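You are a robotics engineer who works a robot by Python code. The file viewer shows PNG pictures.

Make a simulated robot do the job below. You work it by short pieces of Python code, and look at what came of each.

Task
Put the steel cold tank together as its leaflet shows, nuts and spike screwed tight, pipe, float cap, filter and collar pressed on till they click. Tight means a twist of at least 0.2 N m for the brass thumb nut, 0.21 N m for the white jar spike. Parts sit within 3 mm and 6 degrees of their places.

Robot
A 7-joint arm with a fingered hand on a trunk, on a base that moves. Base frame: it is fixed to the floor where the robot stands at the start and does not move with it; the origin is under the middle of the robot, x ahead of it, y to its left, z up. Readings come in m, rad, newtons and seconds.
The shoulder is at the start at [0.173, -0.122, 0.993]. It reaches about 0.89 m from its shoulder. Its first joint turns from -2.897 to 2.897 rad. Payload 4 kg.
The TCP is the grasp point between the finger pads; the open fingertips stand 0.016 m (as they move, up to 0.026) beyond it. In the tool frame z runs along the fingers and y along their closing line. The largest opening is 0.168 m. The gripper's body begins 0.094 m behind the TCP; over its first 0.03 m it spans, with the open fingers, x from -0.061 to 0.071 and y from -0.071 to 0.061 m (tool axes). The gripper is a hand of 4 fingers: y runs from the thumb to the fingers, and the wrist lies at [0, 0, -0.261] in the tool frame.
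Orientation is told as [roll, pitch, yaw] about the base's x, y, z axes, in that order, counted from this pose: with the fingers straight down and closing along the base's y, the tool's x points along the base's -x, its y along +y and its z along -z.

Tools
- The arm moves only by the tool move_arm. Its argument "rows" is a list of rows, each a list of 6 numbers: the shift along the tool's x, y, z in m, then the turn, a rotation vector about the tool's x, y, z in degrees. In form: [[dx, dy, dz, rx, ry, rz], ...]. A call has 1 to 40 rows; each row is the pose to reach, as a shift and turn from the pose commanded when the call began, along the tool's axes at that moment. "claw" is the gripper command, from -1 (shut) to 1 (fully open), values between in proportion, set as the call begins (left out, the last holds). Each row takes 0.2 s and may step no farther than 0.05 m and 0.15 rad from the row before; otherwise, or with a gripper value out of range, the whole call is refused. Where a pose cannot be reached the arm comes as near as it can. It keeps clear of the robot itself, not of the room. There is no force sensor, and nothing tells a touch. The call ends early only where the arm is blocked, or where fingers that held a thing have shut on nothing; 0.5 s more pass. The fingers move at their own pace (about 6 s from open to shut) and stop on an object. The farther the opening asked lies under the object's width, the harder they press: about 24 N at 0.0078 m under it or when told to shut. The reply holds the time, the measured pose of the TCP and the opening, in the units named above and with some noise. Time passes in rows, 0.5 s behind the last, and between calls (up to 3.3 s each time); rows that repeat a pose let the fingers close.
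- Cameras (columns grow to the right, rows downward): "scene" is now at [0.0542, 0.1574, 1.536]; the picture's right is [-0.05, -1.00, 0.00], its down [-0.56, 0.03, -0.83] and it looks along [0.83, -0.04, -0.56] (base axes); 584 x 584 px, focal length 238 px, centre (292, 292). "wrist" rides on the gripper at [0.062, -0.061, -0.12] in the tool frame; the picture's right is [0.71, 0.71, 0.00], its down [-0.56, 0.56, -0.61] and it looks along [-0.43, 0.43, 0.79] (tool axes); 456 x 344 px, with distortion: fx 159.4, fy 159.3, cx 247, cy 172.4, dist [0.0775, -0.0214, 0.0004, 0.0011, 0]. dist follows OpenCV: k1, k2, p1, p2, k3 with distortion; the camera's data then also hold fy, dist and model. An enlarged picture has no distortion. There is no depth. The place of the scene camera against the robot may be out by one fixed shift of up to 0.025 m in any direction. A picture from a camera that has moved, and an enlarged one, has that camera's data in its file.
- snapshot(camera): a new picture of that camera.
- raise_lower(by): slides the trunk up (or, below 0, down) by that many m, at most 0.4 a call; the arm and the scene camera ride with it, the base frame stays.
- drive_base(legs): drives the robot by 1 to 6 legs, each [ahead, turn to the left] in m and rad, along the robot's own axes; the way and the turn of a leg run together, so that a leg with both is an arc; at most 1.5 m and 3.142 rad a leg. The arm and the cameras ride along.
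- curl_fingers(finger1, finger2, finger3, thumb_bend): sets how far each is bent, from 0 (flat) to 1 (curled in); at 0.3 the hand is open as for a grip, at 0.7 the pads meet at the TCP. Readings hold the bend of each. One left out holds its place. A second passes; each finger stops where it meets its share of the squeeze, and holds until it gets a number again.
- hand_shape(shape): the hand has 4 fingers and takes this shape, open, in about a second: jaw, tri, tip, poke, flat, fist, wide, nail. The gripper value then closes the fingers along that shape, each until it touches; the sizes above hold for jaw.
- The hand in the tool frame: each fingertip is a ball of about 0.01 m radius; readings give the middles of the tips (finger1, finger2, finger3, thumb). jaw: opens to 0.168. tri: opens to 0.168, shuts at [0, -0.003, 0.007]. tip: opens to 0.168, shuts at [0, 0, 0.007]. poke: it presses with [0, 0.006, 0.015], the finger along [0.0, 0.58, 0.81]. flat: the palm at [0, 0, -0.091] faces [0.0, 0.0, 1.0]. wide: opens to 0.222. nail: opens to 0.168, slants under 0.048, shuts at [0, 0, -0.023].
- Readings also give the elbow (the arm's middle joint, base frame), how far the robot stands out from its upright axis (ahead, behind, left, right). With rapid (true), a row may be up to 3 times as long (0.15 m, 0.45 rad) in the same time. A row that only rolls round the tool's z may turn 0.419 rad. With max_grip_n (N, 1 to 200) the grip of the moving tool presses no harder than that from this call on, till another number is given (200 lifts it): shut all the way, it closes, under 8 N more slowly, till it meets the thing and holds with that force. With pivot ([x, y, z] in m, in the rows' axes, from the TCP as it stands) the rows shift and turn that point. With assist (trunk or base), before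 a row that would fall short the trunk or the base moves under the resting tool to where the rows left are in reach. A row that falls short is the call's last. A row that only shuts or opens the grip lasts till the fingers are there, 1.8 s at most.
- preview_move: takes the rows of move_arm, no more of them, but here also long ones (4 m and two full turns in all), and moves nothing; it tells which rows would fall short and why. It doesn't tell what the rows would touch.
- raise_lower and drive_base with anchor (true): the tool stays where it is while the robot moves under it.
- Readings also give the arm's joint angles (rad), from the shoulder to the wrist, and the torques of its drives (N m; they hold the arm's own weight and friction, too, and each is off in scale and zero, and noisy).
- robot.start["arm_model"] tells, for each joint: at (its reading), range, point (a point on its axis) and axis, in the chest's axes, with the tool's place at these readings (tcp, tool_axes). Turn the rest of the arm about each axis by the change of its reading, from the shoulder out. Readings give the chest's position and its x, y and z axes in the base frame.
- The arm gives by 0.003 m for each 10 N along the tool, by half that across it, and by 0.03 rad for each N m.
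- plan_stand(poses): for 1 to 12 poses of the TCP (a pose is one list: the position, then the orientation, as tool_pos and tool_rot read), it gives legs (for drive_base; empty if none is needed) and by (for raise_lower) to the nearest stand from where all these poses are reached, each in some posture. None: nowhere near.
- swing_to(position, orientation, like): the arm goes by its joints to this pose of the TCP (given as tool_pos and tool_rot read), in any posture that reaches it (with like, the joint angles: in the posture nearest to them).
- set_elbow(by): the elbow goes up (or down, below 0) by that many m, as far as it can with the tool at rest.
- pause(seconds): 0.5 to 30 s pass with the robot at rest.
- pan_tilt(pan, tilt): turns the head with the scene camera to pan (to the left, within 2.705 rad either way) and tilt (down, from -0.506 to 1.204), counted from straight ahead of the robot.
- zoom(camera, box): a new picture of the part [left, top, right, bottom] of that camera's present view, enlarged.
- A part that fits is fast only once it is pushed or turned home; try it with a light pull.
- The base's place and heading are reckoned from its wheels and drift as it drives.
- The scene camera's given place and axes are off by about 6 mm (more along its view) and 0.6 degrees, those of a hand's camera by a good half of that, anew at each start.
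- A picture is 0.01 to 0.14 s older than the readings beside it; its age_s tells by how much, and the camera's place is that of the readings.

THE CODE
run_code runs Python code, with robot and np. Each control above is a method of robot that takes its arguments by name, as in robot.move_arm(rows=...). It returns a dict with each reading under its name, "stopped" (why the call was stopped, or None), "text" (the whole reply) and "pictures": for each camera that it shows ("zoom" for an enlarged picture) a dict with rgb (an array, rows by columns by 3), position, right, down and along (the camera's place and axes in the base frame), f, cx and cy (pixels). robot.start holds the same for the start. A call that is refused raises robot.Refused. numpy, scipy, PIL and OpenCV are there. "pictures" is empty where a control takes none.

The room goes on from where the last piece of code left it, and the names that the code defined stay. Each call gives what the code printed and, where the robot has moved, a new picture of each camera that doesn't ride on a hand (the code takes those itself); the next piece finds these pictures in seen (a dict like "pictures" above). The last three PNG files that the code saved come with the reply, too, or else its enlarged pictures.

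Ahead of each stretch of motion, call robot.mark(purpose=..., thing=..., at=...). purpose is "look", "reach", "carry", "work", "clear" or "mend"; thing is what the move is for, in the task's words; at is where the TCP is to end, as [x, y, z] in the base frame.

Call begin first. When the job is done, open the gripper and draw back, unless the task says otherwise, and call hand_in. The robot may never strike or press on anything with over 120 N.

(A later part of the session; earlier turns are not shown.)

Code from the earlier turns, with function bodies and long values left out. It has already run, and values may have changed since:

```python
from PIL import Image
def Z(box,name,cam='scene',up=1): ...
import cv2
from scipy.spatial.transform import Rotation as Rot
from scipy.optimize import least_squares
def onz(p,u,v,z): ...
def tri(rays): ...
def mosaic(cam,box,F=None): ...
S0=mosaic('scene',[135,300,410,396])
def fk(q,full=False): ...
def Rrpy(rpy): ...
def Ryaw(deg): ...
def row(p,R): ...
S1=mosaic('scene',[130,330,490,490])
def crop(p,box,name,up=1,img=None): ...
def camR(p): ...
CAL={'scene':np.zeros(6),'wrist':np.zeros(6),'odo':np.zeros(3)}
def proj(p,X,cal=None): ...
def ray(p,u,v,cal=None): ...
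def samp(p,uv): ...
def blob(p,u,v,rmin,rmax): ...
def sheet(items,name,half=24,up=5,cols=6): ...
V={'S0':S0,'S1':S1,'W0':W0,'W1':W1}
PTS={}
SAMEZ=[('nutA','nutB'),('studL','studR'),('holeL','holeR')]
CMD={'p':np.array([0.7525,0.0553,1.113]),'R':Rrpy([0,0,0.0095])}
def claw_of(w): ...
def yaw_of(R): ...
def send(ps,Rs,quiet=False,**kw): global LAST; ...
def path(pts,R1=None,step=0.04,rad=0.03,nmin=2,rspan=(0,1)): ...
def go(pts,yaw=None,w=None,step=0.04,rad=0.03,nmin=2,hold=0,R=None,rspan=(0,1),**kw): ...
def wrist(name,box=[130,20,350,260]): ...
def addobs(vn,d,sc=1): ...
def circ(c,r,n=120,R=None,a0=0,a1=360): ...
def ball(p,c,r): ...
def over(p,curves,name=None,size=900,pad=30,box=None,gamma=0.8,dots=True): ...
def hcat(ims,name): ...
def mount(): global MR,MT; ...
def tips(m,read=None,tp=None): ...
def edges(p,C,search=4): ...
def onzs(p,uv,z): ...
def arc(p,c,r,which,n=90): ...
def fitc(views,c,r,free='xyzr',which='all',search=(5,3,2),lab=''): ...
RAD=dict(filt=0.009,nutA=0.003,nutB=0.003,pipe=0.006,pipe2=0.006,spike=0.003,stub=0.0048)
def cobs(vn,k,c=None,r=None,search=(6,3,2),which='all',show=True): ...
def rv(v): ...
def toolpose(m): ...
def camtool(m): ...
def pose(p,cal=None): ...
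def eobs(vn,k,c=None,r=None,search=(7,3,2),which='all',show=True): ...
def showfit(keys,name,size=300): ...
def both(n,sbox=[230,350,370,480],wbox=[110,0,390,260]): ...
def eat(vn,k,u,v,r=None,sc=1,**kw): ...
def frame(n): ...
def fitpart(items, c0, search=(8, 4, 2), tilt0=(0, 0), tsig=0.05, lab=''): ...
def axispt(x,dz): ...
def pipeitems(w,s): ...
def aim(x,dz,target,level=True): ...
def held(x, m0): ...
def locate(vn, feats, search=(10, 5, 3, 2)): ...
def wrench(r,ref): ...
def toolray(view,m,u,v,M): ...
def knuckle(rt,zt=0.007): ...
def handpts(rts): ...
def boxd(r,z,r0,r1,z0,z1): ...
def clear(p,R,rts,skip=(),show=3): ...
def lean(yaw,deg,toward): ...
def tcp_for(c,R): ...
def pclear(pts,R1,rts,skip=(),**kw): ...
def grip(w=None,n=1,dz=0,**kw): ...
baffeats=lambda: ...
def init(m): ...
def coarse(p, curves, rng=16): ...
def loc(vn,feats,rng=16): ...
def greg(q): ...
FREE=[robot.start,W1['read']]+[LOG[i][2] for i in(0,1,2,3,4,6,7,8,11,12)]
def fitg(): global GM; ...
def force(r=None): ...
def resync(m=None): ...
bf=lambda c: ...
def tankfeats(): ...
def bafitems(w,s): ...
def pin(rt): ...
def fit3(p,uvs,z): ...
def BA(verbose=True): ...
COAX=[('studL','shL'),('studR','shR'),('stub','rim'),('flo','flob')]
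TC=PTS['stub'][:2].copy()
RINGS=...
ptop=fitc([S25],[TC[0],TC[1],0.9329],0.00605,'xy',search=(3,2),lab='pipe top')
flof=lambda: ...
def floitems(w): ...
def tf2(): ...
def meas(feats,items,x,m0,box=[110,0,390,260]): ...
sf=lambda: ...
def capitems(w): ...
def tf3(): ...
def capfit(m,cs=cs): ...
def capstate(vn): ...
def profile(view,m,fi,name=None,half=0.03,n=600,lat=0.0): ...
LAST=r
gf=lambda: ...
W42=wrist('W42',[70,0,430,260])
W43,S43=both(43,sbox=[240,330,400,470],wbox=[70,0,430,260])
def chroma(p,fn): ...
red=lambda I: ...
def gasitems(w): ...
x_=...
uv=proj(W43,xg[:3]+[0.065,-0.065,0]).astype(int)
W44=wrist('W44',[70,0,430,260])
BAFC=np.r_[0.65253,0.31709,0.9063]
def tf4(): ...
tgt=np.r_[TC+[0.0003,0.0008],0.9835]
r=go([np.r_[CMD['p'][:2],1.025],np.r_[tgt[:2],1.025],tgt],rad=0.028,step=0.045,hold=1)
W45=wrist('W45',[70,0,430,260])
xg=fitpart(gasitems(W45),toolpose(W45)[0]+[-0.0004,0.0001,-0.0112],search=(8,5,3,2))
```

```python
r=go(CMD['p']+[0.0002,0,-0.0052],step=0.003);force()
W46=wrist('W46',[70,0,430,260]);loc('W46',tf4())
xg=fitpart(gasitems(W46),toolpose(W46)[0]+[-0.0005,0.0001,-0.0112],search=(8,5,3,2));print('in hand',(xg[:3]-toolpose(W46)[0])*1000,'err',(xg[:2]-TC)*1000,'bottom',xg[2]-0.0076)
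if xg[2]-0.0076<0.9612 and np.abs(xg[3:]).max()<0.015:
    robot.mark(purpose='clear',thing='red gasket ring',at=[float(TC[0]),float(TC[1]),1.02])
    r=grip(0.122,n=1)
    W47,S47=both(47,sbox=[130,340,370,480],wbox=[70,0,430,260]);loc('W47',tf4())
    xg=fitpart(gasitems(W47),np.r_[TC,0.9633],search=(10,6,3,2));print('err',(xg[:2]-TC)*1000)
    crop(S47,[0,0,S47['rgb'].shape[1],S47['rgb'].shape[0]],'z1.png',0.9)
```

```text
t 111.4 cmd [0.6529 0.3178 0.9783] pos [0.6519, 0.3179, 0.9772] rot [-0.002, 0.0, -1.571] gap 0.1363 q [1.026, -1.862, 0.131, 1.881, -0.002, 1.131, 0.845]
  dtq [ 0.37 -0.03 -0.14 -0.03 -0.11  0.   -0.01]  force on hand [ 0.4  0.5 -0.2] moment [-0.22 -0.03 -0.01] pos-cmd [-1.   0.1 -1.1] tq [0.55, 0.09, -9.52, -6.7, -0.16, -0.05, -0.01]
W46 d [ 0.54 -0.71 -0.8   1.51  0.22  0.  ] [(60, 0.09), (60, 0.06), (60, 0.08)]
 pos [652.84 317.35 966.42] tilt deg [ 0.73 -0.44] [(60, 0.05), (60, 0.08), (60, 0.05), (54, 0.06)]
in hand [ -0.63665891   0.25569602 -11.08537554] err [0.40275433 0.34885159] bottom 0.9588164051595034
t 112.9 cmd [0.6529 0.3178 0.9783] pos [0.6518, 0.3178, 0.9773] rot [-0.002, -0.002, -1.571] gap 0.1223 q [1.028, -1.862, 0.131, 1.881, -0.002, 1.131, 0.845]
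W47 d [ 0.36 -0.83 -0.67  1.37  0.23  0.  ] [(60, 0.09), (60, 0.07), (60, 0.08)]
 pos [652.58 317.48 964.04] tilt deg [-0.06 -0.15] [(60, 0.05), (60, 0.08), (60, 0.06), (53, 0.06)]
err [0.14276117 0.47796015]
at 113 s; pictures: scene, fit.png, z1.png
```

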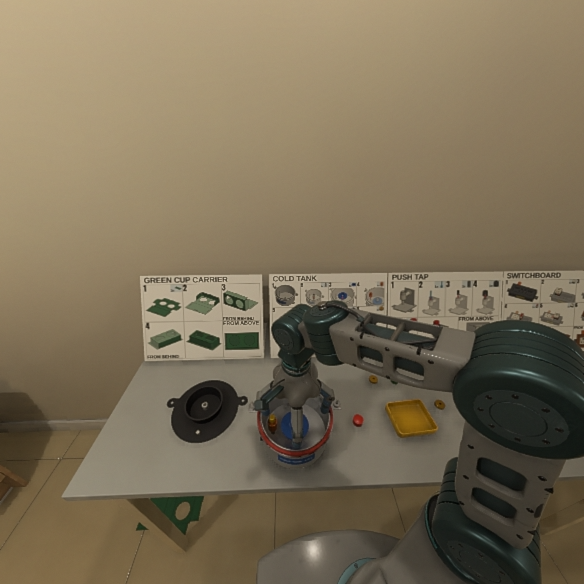

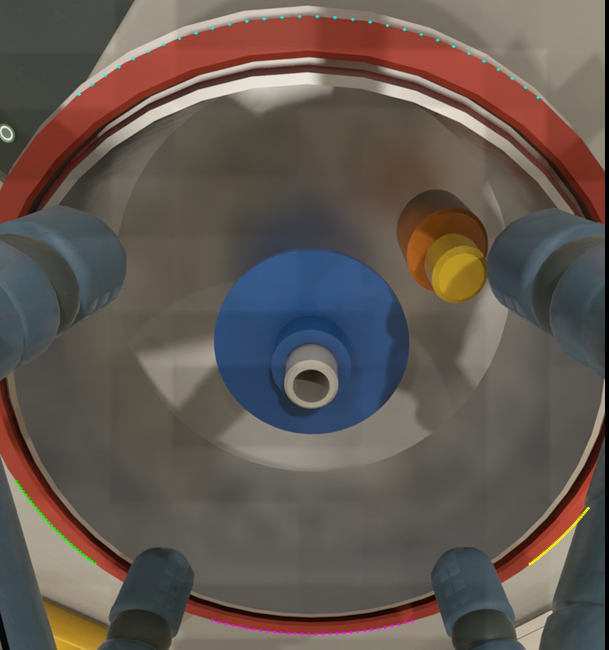

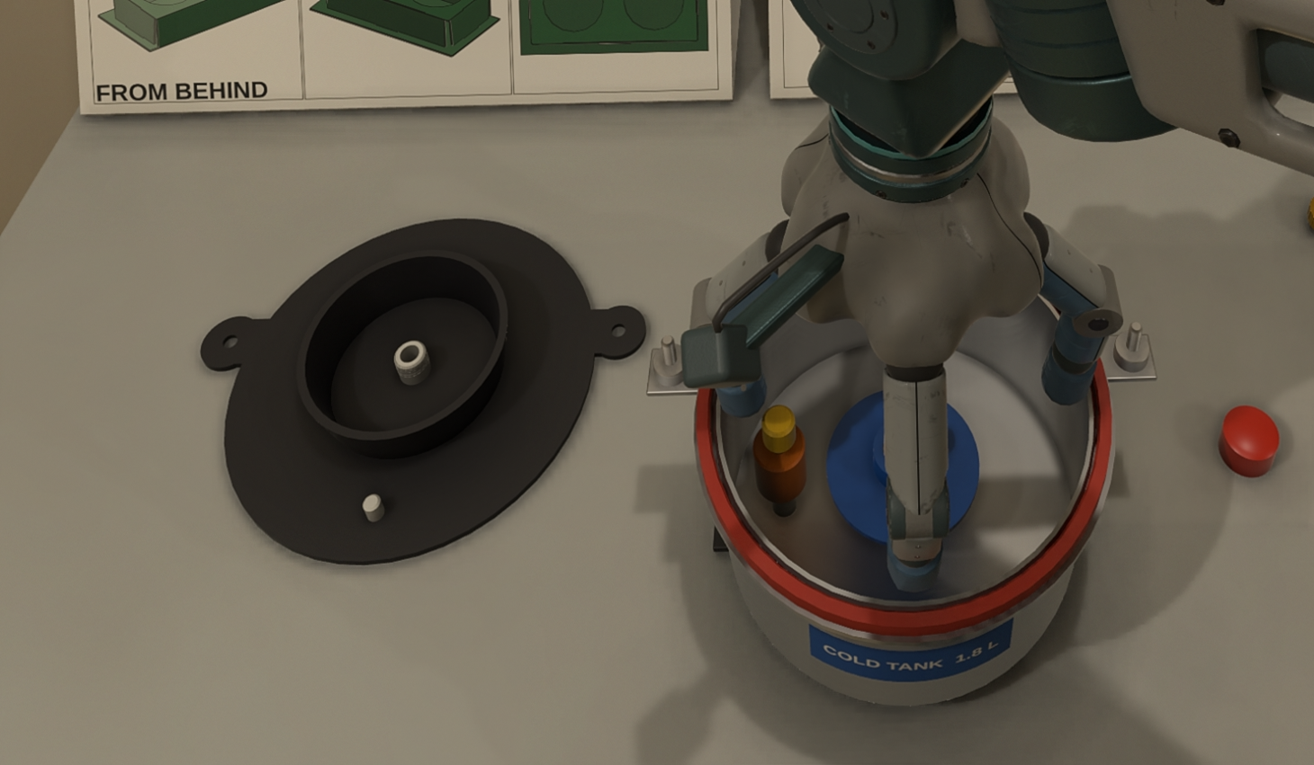

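```python
LC=PTS['lidc'].copy()
bright=lambda I:np.sqrt(I.mean(-1))*25
S0b,S1b=chroma(S0,bright),chroma(S1,bright)
c,r_=fit3(S1,[(330,490),(563,405),(470,340),(420,551)],0.885);print(c,r_)
for z in(0.880,0.885,0.89): print(z,fit3(S1,[(330,490),(563,405),(470,340),(420,551)],z)[0]-LC)
cup=fitc([S0b,S1b],np.r_[LC[:2],0.8855],0.046,'zr',which='far',search=(5,3,2),lab='cup inner')
cupo=fitc([S0b,S1b],cup[:3],cup[3]+0.004,'r',which='near',search=(4,3,2),lab='cup outer')
plate=fitc([S0b,S1b],np.r_[LC[:2],0.8555],0.094,'xyr',which='far',search=(5,3,2),lab='plate')
cs=[circ(cup[:3],cup[3]),circ(cupo[:3],cupo[3]),circ(plate[:3],plate[3],200),circ(plate[:3],cupo[3]),circ(PTS['holeL'],0.004,30),circ(PTS['holeR'],0.004,30)]
hcat([over(v,cs,None,700,pad=10,gamma=0.55) for v in(S0,S47)],'z1.png')
```

```text
[0.73729592 0.57531133 0.885     ] 0.05296338135069389
0.88 [0.00280824 0.00140934 0.00830316]
0.885 [-0.00029111 -0.0004006   0.01330316]
0.89 [-0.00339046 -0.00221053  0.01830316]
cup inner [737.59 575.71 884.58  48.76] mad 0.02 [90, 90]
cup outer [737.59 575.71 884.58  53.27] mad 0.13 [90, 90]
plate [736.67 575.1  855.5   94.75] mad 0.15 [86, 81]
at 113 s; pictures: z1.png
```

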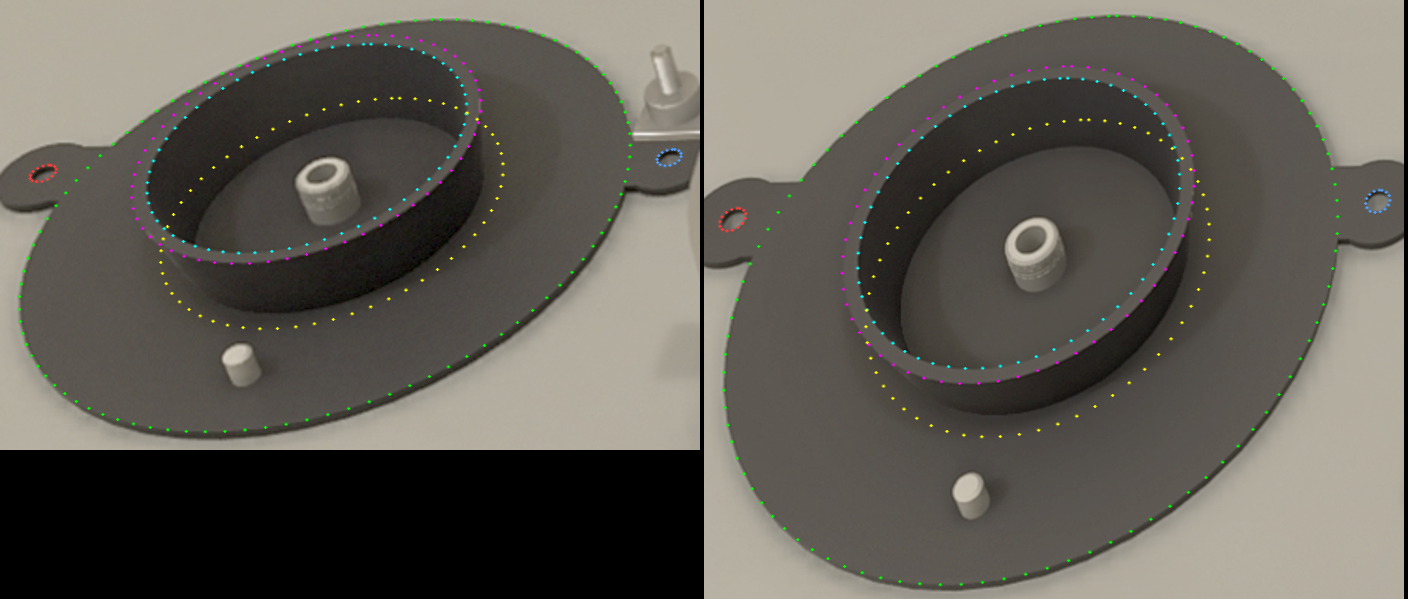

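```python
RL=Ryaw(-116)
RINGS['gasket']=(TC,0.0858,0.092,0.956,0.964)
hov=np.r_[LC[:2]+[0,0.001],0.915]
pts=[np.r_[CMD['p'][:2],1.025],np.r_[hov[:2],1.025],hov]
print(robot.preview_move(rows=[row(p,RL) for p in pts+[hov-[0,0,0.04]]])['text'])
if pclear(pts,RL,0.072,rad=0.04,rspan=(0.15,0.8))>1:
    robot.mark(purpose='reach',thing='black lid',at=[float(LC[0]),float(LC[1]),0.877])
    r=go(pts,R=RL,w=0.124,rad=0.04,rspan=(0.15,0.8),step=0.036,hold=1);print(r['fingertips'])
    W48,S48=both(48,sbox=[130,340,370,480],wbox=[70,0,430,260])
    crop(W48,[0,0,W48['rgb'].shape[1],W48['rgb'].shape[0]],'z1.png',0.55,img=(255*(W48['rgb']/255)**0.7).astype(np.uint8));crop(S48,[0,0,S48['rgb'].shape[1],S48['rgb'].shape[0]],'z2.png',0.9)
```

```text
every row is in reach
fingertips at the last pose, as now bent (base frame): [[0.767, 0.639, 0.867], [0.799, 0.546, 0.868], [0.705, 0.514, 0.868], [0.672, 0.608, 0.867]]
min clearance (('wall', 6.4), 0) of 36
t 116.1 cmd [0.7376 0.5767 0.915 ] pos [0.7358, 0.5757, 0.9157] rot [0.004, 0.0, -2.024] gap 0.1242 q [0.367, -1.415, 0.801, 1.084, 0.014, 1.258, 1.499]
[[0.0708, 0.0005, 0.0067], [-0.0002, 0.0711, 0.0068], [-0.071, -0.0001, 0.0068], [-0.0002, -0.0729, 0.0071]]
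at 116 s; pictures: scene, z1.png, z2.png
```

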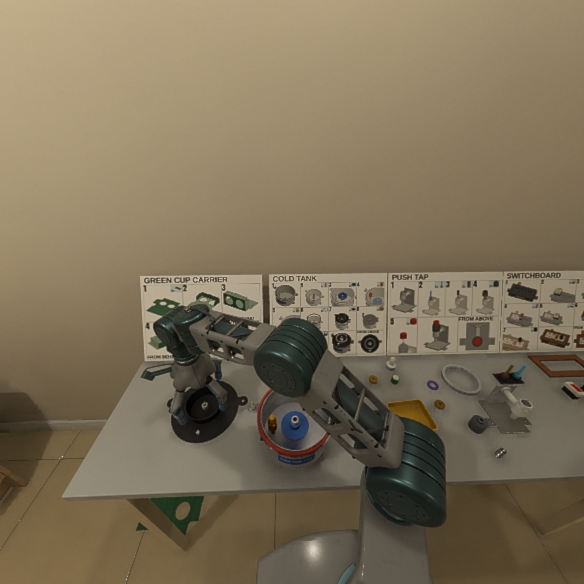

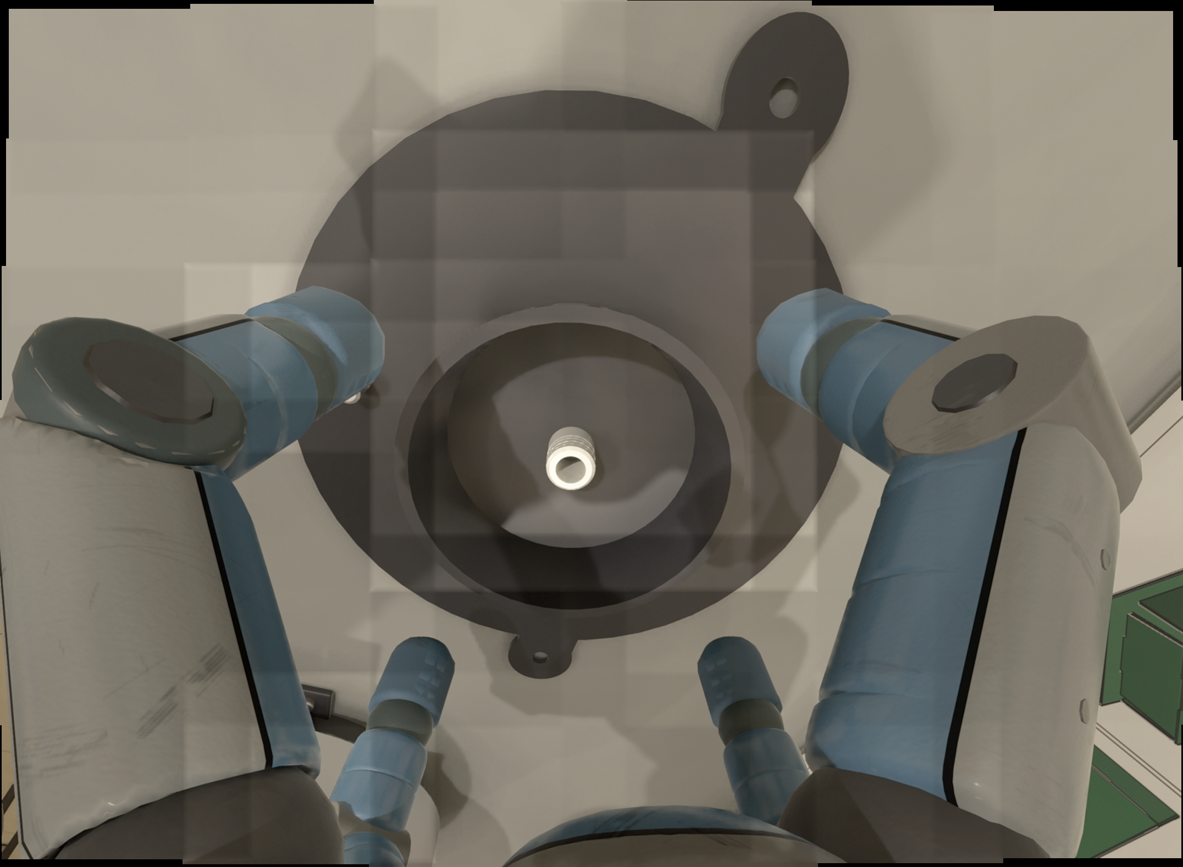

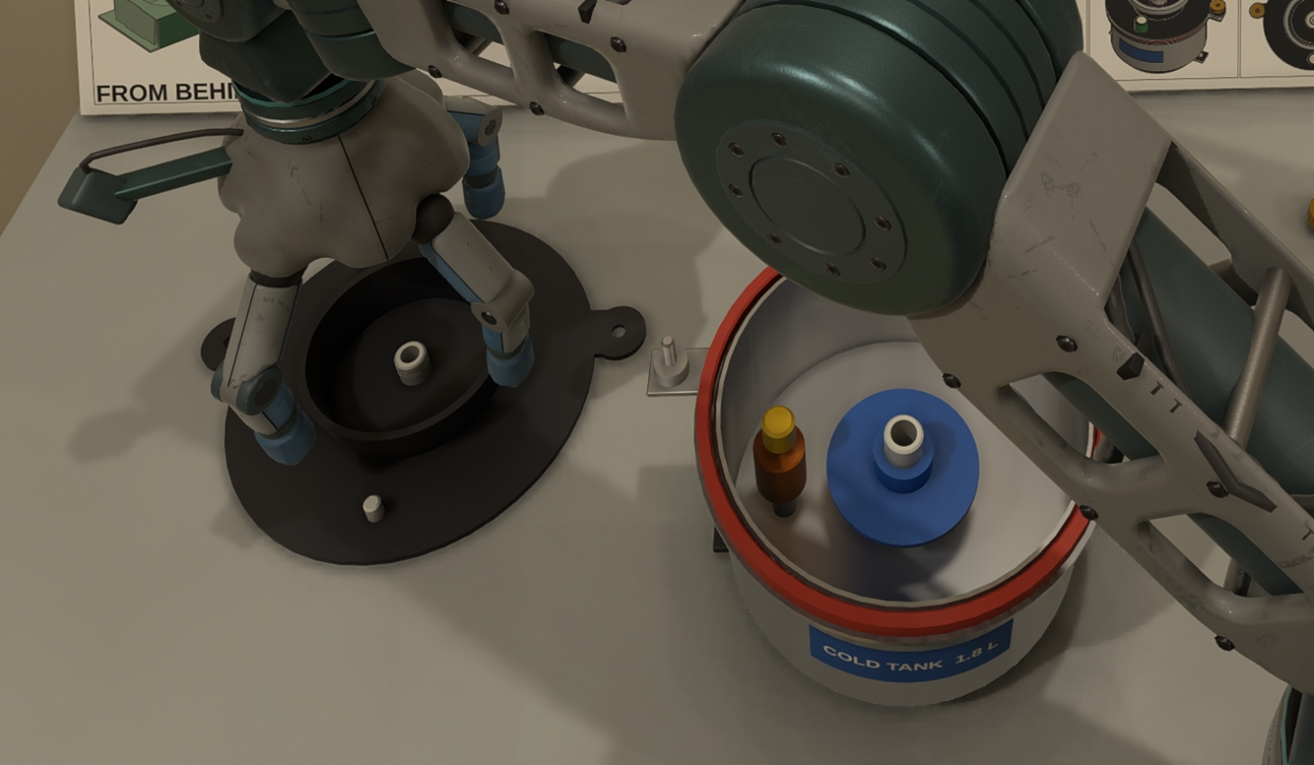

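```python
FREE.append(LAST);fitg()
init(W48);W48['sig']=2
eat('W48','lidc',570.5,469.5,r=0.005,sc=.55,search=(4,3,2));eobs('S1','lidc',search=(2,2,2));eobs('S0','lidc',search=(2,2,2))
eat('W48','holeL',783.5,97,r=0.0038,sc=.55,search=(6,3,2))
eobs('W48','earL',c=onzs(W48,[783.5/.55,97/.55],0.8554)[0],r=0.0145,which=(10,170),search=(10,5,2))
eobs('W48','earR',c=onzs(W48,[540.5/.55,657.5/.55],0.8554)[0],r=0.0145,which=(190,350),search=(8,4,2))
for v in('S0','S1'):
    eobs(v,'earL',c=PTS['holeL'],which=(0,110),search=(3,2,2));
    if v=='S1': eobs(v,'earR',c=PTS['holeR'],which=(280,370),search=(3,2,2))
for v in('W48',): eobs(v,'cupi',c=cup[:3],r=cup[3],search=(12,6,2))
V['S0b'],V['S1b']=S0b,S1b
for v in('S0b','S1b'): eobs(v,'cupi',which='far',search=(2,2,2))
for v,w_ in(('W48',(100,140)),('S0','far'),('S1','far')): eobs(v,'plate',c=np.r_[LC[:2],0.8554],r=0.094,which=w_,search=(8,4,2) if v=='W48' else (3,2,2))
COAX+=[('holeL','earL'),('holeR','earR'),('lidc','cupi'),('lidc','plate')];SAMEZ+=[('holeL','earL'),('holeR','earR'),('holeL','plate')]
keep=(dict(CAL),{k:v.copy() for k,v in PTS.items()},dict(RAD))
BA(['lidc','holeL','holeR','earL','earR','cupi','plate','vent','studL','studR','stub','shL'])
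print(toolpose(W48)[0])
```

```text
[ 2.21  1.4   0.95  0.19  0.1   0.11 -0.35 -0.06 -0.06  0.  ] [0.23 0.26 0.22 0.21 0.08 0.08 0.02]
W48 lidc [734.14 577.11 871.7    4.89] mad 0.01 [90] d [-3.45  1.4 ]
S1 lidc [736.79 575.05 871.7    4.82] mad 0.00 [90] d [-0.8  -0.66]
S0 lidc [736.48 574.97 871.7    4.68] mad 0.05 [90] d [-1.1  -0.74]
W48 holeL [755.1  682.47 855.42   3.85] mad 0.02 [82] d [-2.59  1.28]
W48 earL [755.09 682.47 855.4   14.97] mad 0.00 [90] d [0.65 0.02]
W48 earR [753.11 471.28 855.4   14.95] mad 0.00 [90] d [ 0.12 -0.63]
S0 earL [757.49 680.98 855.42  14.87] mad 0.01 [90] d [ 3.05 -1.48]
S1 earL [757.76 681.07 855.42  14.87] mad 0.00 [90] d [ 3.32 -1.38]
S1 earR [756.2  468.92 855.43  14.78] mad 0.00 [90] d [ 3.21 -2.99]
W48 cupi [734.31 576.55 884.58  48.97] mad 0.03 [90] d [-3.28  0.84]
S0b cupi [737.55 575.66 884.58  48.84] mad 0.00 [90] d [-0.04 -0.05]
S1b cupi [737.44 575.45 884.58  48.88] mad 0.01 [90] d [-0.14 -0.26]
W48 plate [724.25 588.14 855.4   76.99] mad 0.09 [13] d [-13.34  12.42]
  rejected W48 plate
S0 plate [736.68 575.17 855.4   94.79] mad 0.02 [84] d [-0.9  -0.54]
S1 plate [736.84 575.14 855.4   94.85] mad 0.01 [81] d [-0.74 -0.57]
cal [17.3 -1.5  7.5 -2.9  5.1 -2.8  2.1 -1.4  2.1  0.9 -0.8  2.5 -2.1 -2.8  2.7] 
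sd  [0.8 0.7 0.7 0.7 1.1 0.8 0.2 0.1 0.1 0.7 1.1 1.3 0.4 0.5 0.3]
W0 [ 0.33 -0.03  0.24 -1.18 -0.24  0.06]
W1 [ 0.29 -0.13  0.3  -0.05 -0.18  0.28]
W2 [ 0.28  0.46 -0.27 -0.14  0.33  0.41]
W3 [ 0.18 -0.47  0.28  0.1   0.05 -0.28]
W5 [ 0.41  0.69  0.74 -0.21  0.5  -0.53]
W6 [-0.07 -0.81 -0.92  0.27 -0.46  0.64]
W7 [-0.11  0.15 -0.34  0.03 -0.06 -0.03]
W8 [-1.99  1.9  -0.4  -0.52  1.94 -1.43]
W9 [-0.75  1.49  0.89  0.33 -0.15  0.07]
W23 [-0.41  0.29  0.42 -0.2   0.33 -2.93]
W25 [-1.03 -0.35 -1.11 -0.17  0.06  1.  ]
W48 [ 1.14 -1.1   0.53 -1.   -0.63  1.05]
cupi [0.7366 0.5762 0.8846] r 48.99 {'W48': 0.6, 'S0b': 0.2, 'S1b': 0.3}
earL [0.7574 0.6824 0.8544] r 15.05 {'W48': 0.3, 'S0': 0.1, 'S1': 0.2}
earR [0.7559 0.4698 0.8544] r 15.03 {'W48': 0.1, 'S1': 0.2}
holeL [0.7574 0.6824 0.8544] r 3.88 {'S0': 0.8, 'S1': 0.2, 'W48': 0.4}
holeR [0.7559 0.4698 0.8544] r 0.00 {'S0': 0.3, 'S1': 0.0}
lidc [0.7366 0.5762 0.8706] r 4.89 {'W48': 0.2, 'S1': 0.2, 'S0': 0.4}
plate [0.7366 0.5762 0.8544] r 95.09 {'S0': 0.3, 'S1': 0.3}
shL [0.6732 0.4236 0.9631] r 7.81 {'W23': 1.4, 'W8': 0.5, 'S1': 0.6, 'S25': 0.8}
stub [0.652  0.3174 0.8844] r 4.82 {'S0': 0.4, 'S1': 0.3, 'W8': 0.3}
studL [0.6732 0.4236 0.9797] r 1.99 {'S1': 0.3, 'W23': 0.4}
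studR [0.6715 0.2108 0.9797] r 0.00 {'S1': 0.5, 'S0': 0.6}
vent [0.6635 0.5768 0.8649] r 0.00 {'S0': 0.1, 'S1': 0.1}
[0.73872644 0.57560761 0.91552791]
at 116 s; pictures: none, as the robot has not moved
```

```python
dT=PTS['stub']-keep[1]['stub'];TC=PTS['stub'][:2].copy();ptop[:3]+=dT;BAFC+=dT
LC=PTS['lidc'].copy();L0=np.r_[LC[:2],PTS['plate'][2]]
LID={k:PTS[k]-L0 for k in('lidc','cupi','holeL','holeR','vent')}
g=np.r_[LC[:2]+[-0.0008,0.0008],0.876]
r=go(g,step=0.012,w=0.116,hold=1);force()
W49=wrist('W49',[70,0,430,260])
lf=lambda:[(PTS['lidc'],RAD['lidc'],'all'),(PTS['cupi'],RAD['cupi'],(70,150)),(PTS['earL'],0.015,(-10,30)),(PTS['earL'],0.015,(150,190)),(PTS['earR'],0.015,(190,350))]
loc('W49',lf());e=LC[:2]-toolpose(W49)[0][:2];print(e*1000)
if np.linalg.norm(e)<0.003:
    p=CMD['p']+np.r_[e*0.6,0]
    r=send([p]*3,[RL]*3,claw=-1);force();print(r['fingertips'])
    W50,S50=both(50,sbox=[150,360,260,460],wbox=[70,0,430,260])
    crop(W50,[0,0,W50['rgb'].shape[1],W50['rgb'].shape[0]],'z1.png',0.5,img=(255*(W50['rgb']/255)**0.7).astype(np.uint8))
```

```text
t 117.8 cmd [0.7358 0.577  0.876 ] pos [0.735, 0.5757, 0.8749] rot [0.004, 0.0, -2.024] gap 0.1163 q [0.382, -1.435, 0.857, 1.124, 0.01, 1.162, 1.508]
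  dtq [-0.57  0.33  0.38 -0.3  -0.16  0.07 -0.  ]  force on hand [-0.3 -1.   0.2] moment [ 0.18 -0.32 -0.01] pos-cmd [-0.8 -1.3 -1.1] tq [-0.38, 0.43, -15.82, -7.04, -0.21, 0.01, 0.0]
W49 d [ 0.36 -0.41  0.12 -1.32 -0.37  0.93] [(60, 0.04), (60, 0.03), (60, 0.02), (60, 0.03), (60, 0.0)]
[ 0.43686055 -0.3866429 ]
t 119.6 cmd [0.7361 0.5768 0.876 ] pos [0.7341, 0.5765, 0.8755] rot [0.006, -0.002, -2.024] gap 0.0929 q [0.38, -1.435, 0.857, 1.124, 0.01, 1.161, 1.506]
  dtq [-0.14  0.16 -0.37 -0.58 -0.17 -0.01 -0.  ]  force on hand [-0.2 -0.5 -1. ] moment [-0.03 -0.27 -0.01] pos-cmd [-2.  -0.3 -0.5] tq [0.05, 0.26, -16.57, -7.32, -0.22, -0.07, 0.0]
[[0.0558, 0.0006, 0.006], [0.0005, 0.0565, 0.007], [-0.0561, -0.0001, 0.006], [-0.0006, -0.0549, 0.0061]]
at 120 s; pictures: scene, z1.png
```

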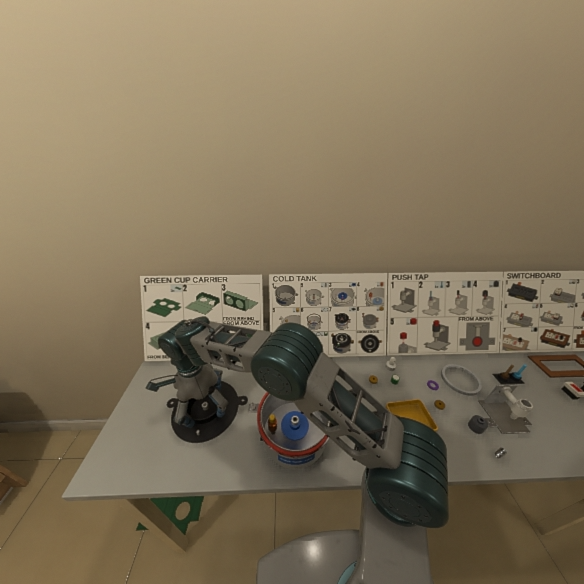

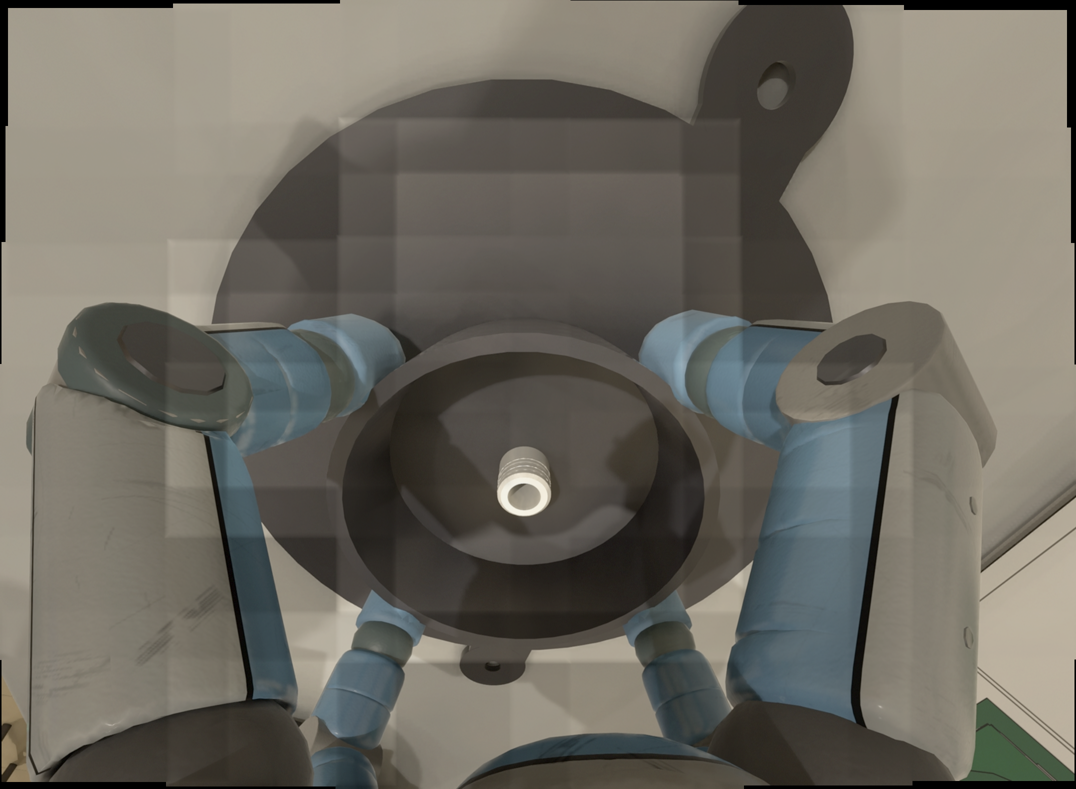

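```python
def fitrig(items,c0,R_0,search=(8,4,2),lab='',rsig=0.02):
    # items: (view, offset3, r, which)
    x=np.r_[c0,0,0,0].astype(float)
    def curves(x,n=50):
        R=rv(x[3:])@R_0;return [(arc(p,x[:3]+o,r,w,n)-x[:3])@R.T+x[:3] for p,o,r,w in items]
    for sr in search:
        E=[edges(it[0],C,sr if it[0]['cam']=='wrist' else max(2,sr*0.7)) for it,C in zip(items,curves(x))];D=[]
        for it,e in zip(items,E):
            p=it[0];o,R=pose(p);D.append((o,((e-[p['cx'],p['cy']])/p['f'])@R.T[:2]+R[:,2]))
        def f(x,split=False):
            R=rv(x[3:])@R_0;res=[]
            for it,(o,d) in zip(items,D):
                o=(o-x[:3])@R-it[1];d=d@R;X=o[:2]+d[:,:2]*(-o[2]/d[:,2])[:,None];res.append((np.hypot(*X.T)-it[2])*1000)
            return res if split else np.concatenate(res+[x[3:]/rsig*0.1])
        x=least_squares(f,x,loss='cauchy',f_scale=0.2,x_scale=0.001).x
    R=rv(x[3:])@R_0
    print(lab,'pos',(x[:3]*1000).round(2),'rot deg',np.degrees(Rot.from_matrix(R).as_rotvec()).round(2),[(len(r),round(float(np.median(np.abs(r))),2)) if len(r) else 0 for r in f(x,True)])
    C=curves(x);vs=[]
    for it in items:
        if not any(it[0] is v for v in vs): vs.append(it[0])
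    hcat([over(v,[c for c,it in zip(C,items) if it[0] is v],None,750 if len(vs)>1 else 1100,pad=40,gamma=0.6) for v in vs],'fit.png')
    return x[:3],R
Z3=np.zeros(3)
def lidw(w): return [(w,LID['lidc'],RAD['lidc'],'all'),(w,LID['cupi'],RAD['cupi'],(70,150)),(w,LID['holeL'],0.015,(-10,30)),(w,LID['holeL'],0.00388,'all'),(w,LID['holeR'],0.015,(190,350)),(w,Z3,RAD['plate'],(92,145))]
def lids(s): return [(s,LID['lidc'],RAD['lidc'],'all'),(s,LID['holeL'],0.015,(-10,100)),(s,LID['holeR'],0.015,(260,370)),(s,Z3,RAD['plate'],(35,55)),(s,Z3,RAD['plate'],(290,315)),(s,LID['cupi'],RAD['cupi'],(170,225))]
lp,lR=fitrig(lidw(W50),L0+[0,0,0.001],np.eye(3))
def holes(lp,lR): return [((lp+lR@(LID['hole'+k]-[0,0,0.004])-PTS['stud'+k])*1000).round(2) for k in'LR']
def lidaim(lp,lR,dz):
    a=lambda v:np.arctan2(v[1],v[0]);yw=a(PTS['studL']-PTS['studR'])-a(LID['holeL']-LID['holeR']);Rt=rv([0,0,yw])
    pt=(PTS['studL']+PTS['studR'])/2-Rt@(LID['holeL']+LID['holeR'])/2+[0,0,0.004+dz];Rc=Rt@lR.T
    return pt+Rc@(CMD['p']-lp),Rc@CMD['R']
tgt,R1=lidaim(lp,lR,0.006);tgt+=[0,0.0008,0]
robot.mark(purpose='carry',thing='black lid',at=[float(TC[0]),float(TC[1]),0.988])
r=go([np.r_[CMD['p'][:2],1.045],np.r_[tgt[:2],1.045],tgt],R=R1,rad=0.03,step=0.033,hold=1);print(r['fingertips'])
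W51,S51=both(51,wbox=[70,0,430,260]);init(W51)
crop(W51,[0,0,W51['rgb'].shape[1],W51['rgb'].shape[0]],'z1.png',0.5,img=(255*(W51['rgb']/255)**0.7).astype(np.uint8));crop(S51,[0,0,S51['rgb'].shape[1],S51['rgb'].shape[0]],'z2.png',1.3,img=(255*(S51['rgb']/255)**0.7).astype(np.uint8))
```

```text
pos [736.53 576.44 855.32] rot deg [0.26 0.32 0.37] [(50, 0.04), (50, 0.03), (50, 0.0), (45, 0.02), (50, 0.0), (50, 0.04)]
t 123.7 cmd [0.6517 0.3186 1.0104] pos [0.6499, 0.3179, 1.0108] rot [0.01, -0.003, -2.031] gap 0.0929 q [0.932, -1.799, 0.042, 1.873, 0.031, 1.229, 1.309]
[[0.0558, 0.0006, 0.006], [0.0005, 0.0565, 0.007], [-0.0561, -0.0001, 0.006], [-0.0006, -0.0549, 0.0061]]
at 124 s; pictures: scene, fit.png, z1.png, z2.png
```

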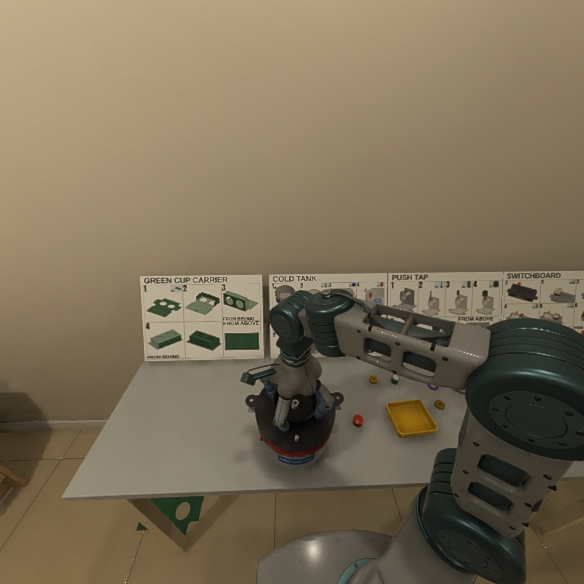

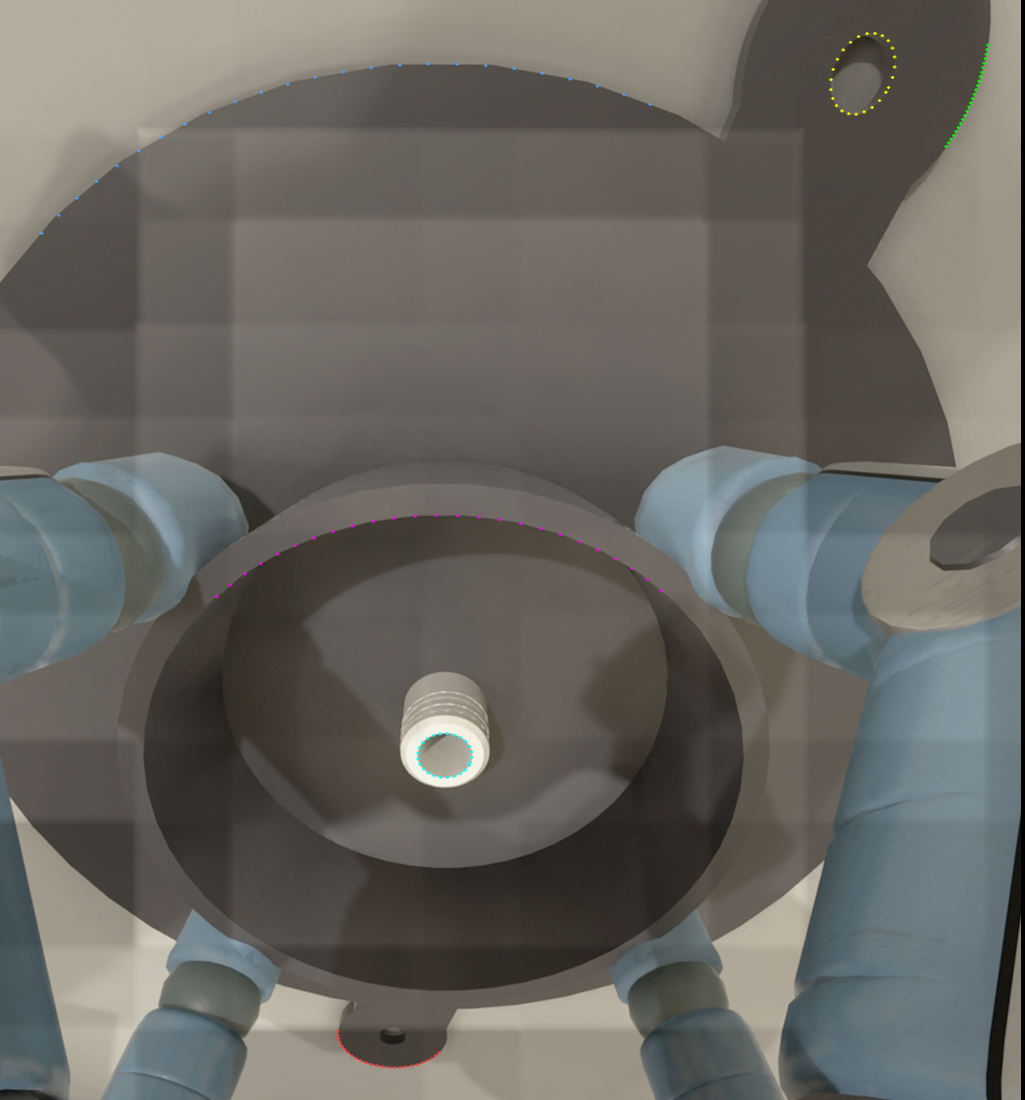

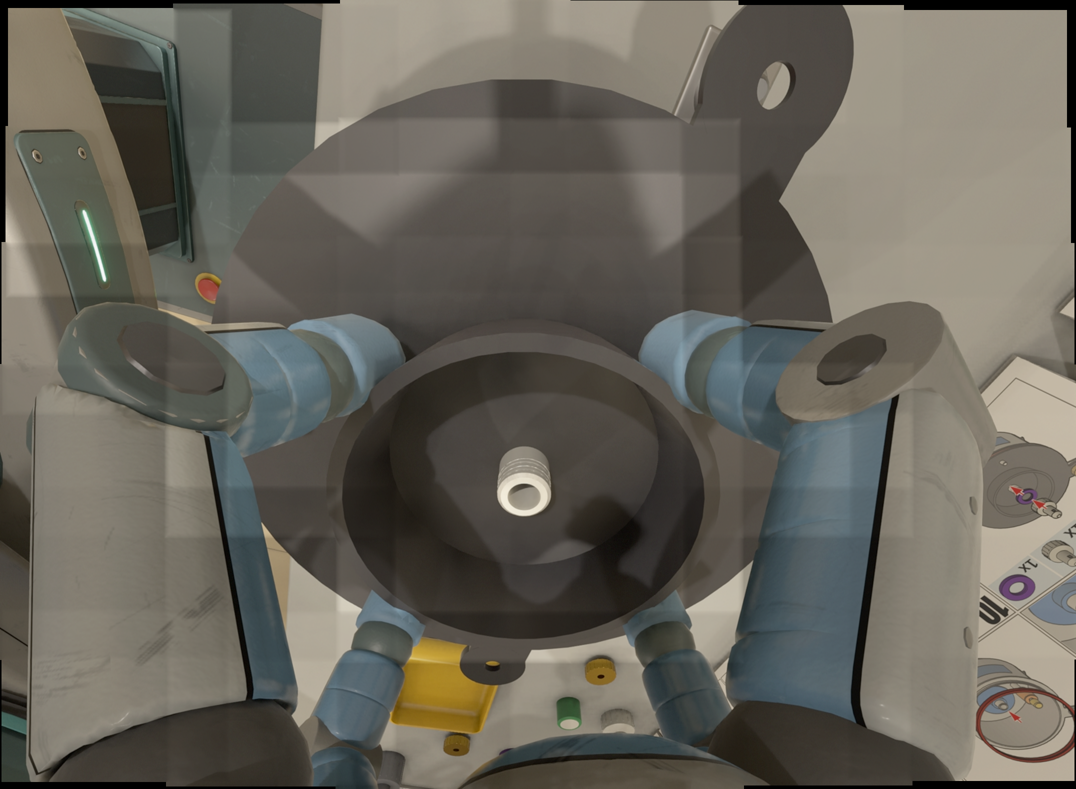

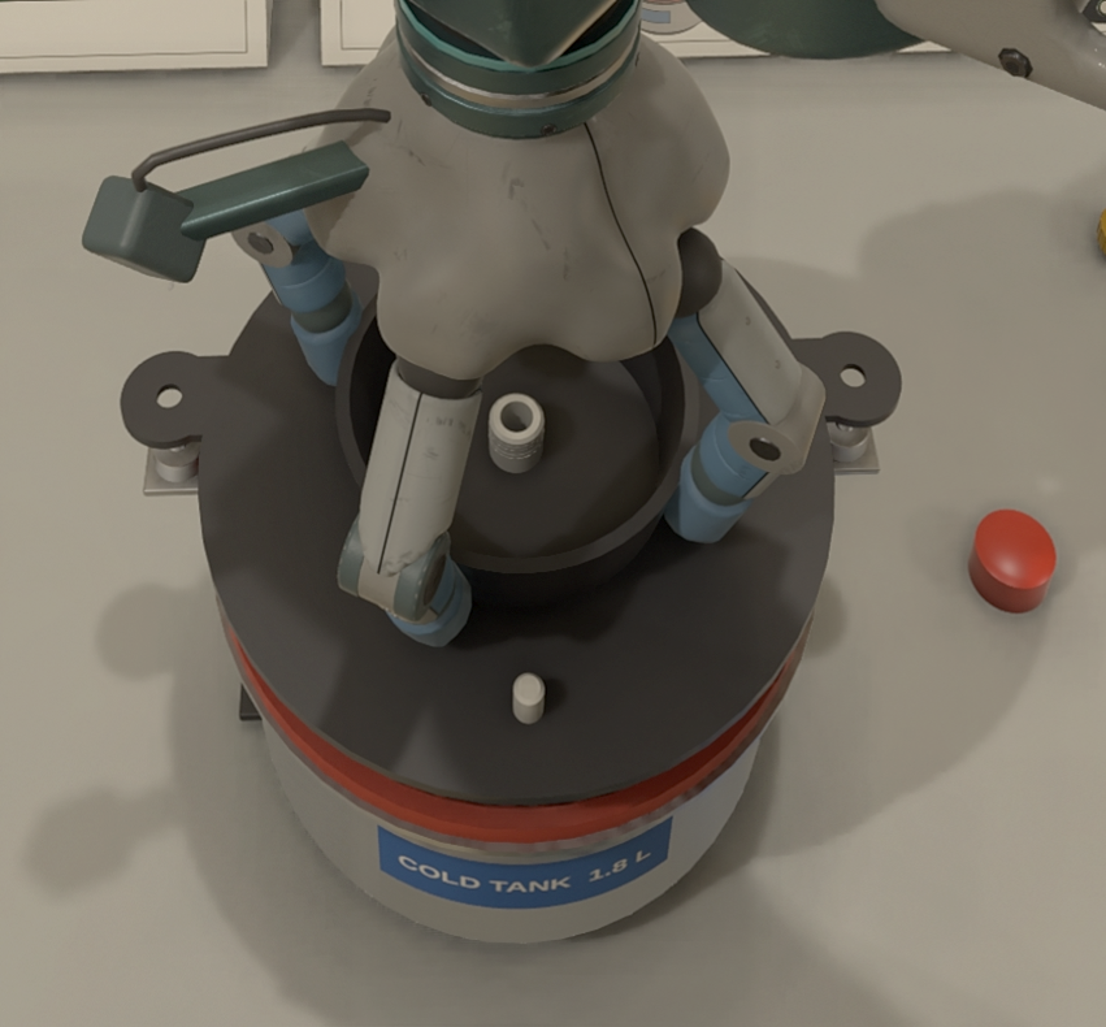

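```python
def tmatch(p,ref,X,half=18,rng=8):
    a=proj(ref,X);b=proj(p,X);ia=np.round(a).astype(int);ib=np.round(b).astype(int)
    T=ref['rgb'][ia[1]-half:ia[1]+half,ia[0]-half:ia[0]+half];I=p['rgb'][ib[1]-half-rng:ib[1]+half+rng,ib[0]-half-rng:ib[0]+half+rng]
    if I.shape[0]!=2*(half+rng) or I.shape[1]!=2*(half+rng): return None,0
    M=cv2.matchTemplate(I,T,cv2.TM_CCOEFF_NORMED);j,i=np.unravel_index(M.argmax(),M.shape)
    if not(0<j<2*rng and 0<i<2*rng): return None,0
    sub=lambda l,c,r:0.5*(l-r)/(l-2*c+r)
    return np.array([i+sub(*M[j,i-1:i+2])-rng,j+sub(*M[j-1:j+2,i])-rng])+ib+(a-ia)-b,M.max()
STAT=[onzs(S1,uv,z)[0] for uv,z in(((950,795),0.905),((1020,800),0.905),((1090,785),0.905),((1388,570),0.86))]
def screg(s):
    o=[tmatch(s,S1,X) for X in STAT];o=[d for d,q in o if q>0.9];print('scene shift',np.round(o,2).tolist())
    if o: d=np.median(o,0);s['cx']+=d[0];s['cy']+=d[1]
screg(S51)
def predict(lp,lR,m0):
    Rc=CMD['R']@m0['cmd'][1].T;return CMD['p']+Rc@(lp-m0['cmd'][0]),Rc@lR
l1=predict(lp,lR,W50)
lw=fitrig(lidw(W51),*l1);print(holes(*lw))
def lids(s): return [(s,LID['lidc'],RAD['lidc'],'all'),(s,LID['holeL'],0.015,(-10,100)),(s,LID['holeR'],0.015,(260,370)),(s,Z3,RAD['plate'],(45,62)),(s,LID['cupi'],RAD['cupi'],(175,225))]
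ls=fitrig(lids(S51),*lw,search=(5,3,2,2),rsig=0.001);print(holes(*ls))
```

```text
scene shift [[-0.01, -0.38], [-0.01, -0.36], [0.09, -0.32], [0.99, 0.13]]
 pos [651.15 317.23 990.53] rot deg [-0.1  -0.08  0.01] [(50, 0.04), (50, 0.03), (50, 0.03), (45, 0.03), (50, 0.01), (49, 0.04)]
[array([-1.27, -0.19,  6.64]), array([-1.02, -0.02,  7.01])]
 pos [651.96 317.61 990.35] rot deg [-0.15 -0.05 -0.  ] [(50, 0.0), (50, 0.01), (50, 0.01), (37, 0.11), (49, 0.0)]
[array([-0.45,  0.19,  6.36]), array([-0.23,  0.35,  6.91])]
at 124 s; pictures: fit.png
```

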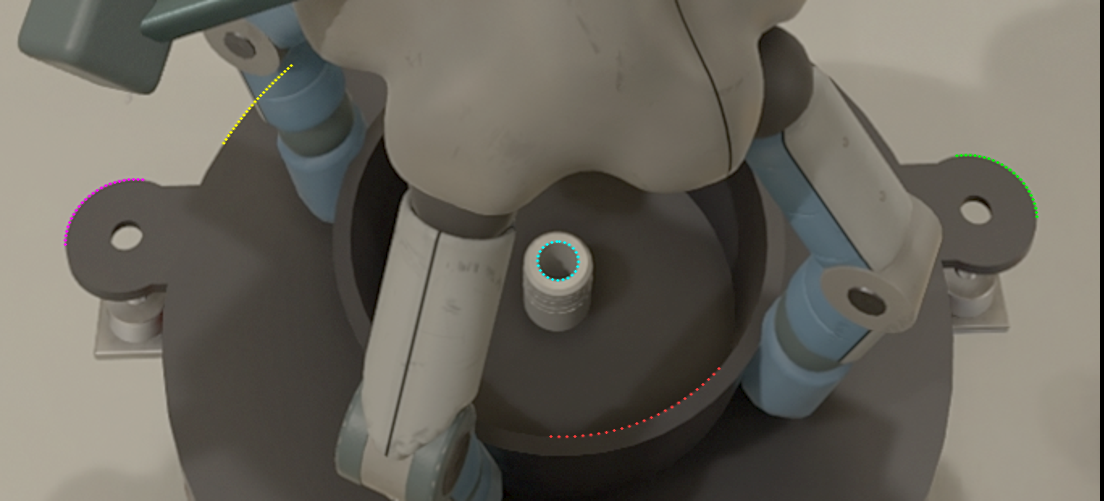

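```python
F0=force()
b=CMD['p']+[-0.0003,-0.0004,0]
r=send([b-[0,0,z] for z in(0.002,0.005,0.008,0.0105)],[CMD['R']]*4);F=force()
if F[2]-F0[2]<4.5:
    r=send([b-[0,0,z] for z in(0.014,0.018,0.021,0.023,0.024)],[CMD['R']]*5);F=force()
W52,S52=both(52,wbox=[70,0,430,260]);init(W52);screg(S52)
l1=predict(*ls,W51)
ls2=fitrig(lids(S52)[:3]+lids(S52)[4:],l1[0]+[0,0,0.001],l1[1],search=(6,4,2,2),rsig=0.002);print(holes(*ls2))
crop(S52,[0,0,S52['rgb'].shape[1],S52['rgb'].shape[0]],'fit.png',1.3,img=(255*(S52['rgb']/255)**0.7).astype(np.uint8))
```

```text
dtq [-0.16  0.2  -0.14 -0.73 -0.13  0.04  0.01]  force on hand [-0.4 -0.7 -1.6] moment [ 0.04 -0.29  0.  ] pos-cmd [-1.8 -0.7  0.4] tq [0.03, 0.3, -8.63, -7.58, -0.17, -0.02, 0.01]
t 125.0 cmd [0.6514 0.3182 0.9999] pos [0.6502, 0.317, 0.9989] rot [0.01, -0.003, -2.031] gap 0.0929 q [0.937, -1.803, 0.054, 1.899, 0.028, 1.19, 1.311]
  dtq [ 0.07  0.28 -0.58 -0.59 -0.11  0.07 -0.01]  force on hand [-0.   0.1 -2.1] moment [-0.1  -0.19 -0.02] pos-cmd [-1.2 -1.2 -1. ] tq [0.26, 0.38, -9.15, -7.38, -0.15, 0.01, -0.01]
t 126.5 cmd [0.6514 0.3182 0.9864] pos [0.6501, 0.3164, 0.9871] rot [0.01, -0.001, -2.033] gap 0.0928 q [0.942, -1.806, 0.068, 1.925, 0.026, 1.148, 1.312]
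  dtq [-0.39 -0.27  1.13  0.92 -0.36  0.34 -0.01]  force on hand [ 1.5 -0.5  2.5] moment [ 0.03 -0.2  -0.01] pos-cmd [-1.3 -1.8  0.7] tq [-0.2, -0.17, -7.54, -5.8, -0.4, 0.28, -0.01]
scene shift [[-0.28, -0.23], [-0.18, -0.22], [0.12, -0.24], [0.7, 0.36]]
 pos [652.25 317.41 967.5 ] rot deg [-0.03 -0.11 -0.07] [(50, 0.0), (50, 0.01), (50, 0.0), (50, 0.0)]
[array([ -0.03,  -0.03, -16.26]), array([ -0.05,   0.14, -16.14])]
at 126 s; pictures: scene, fit.png
```

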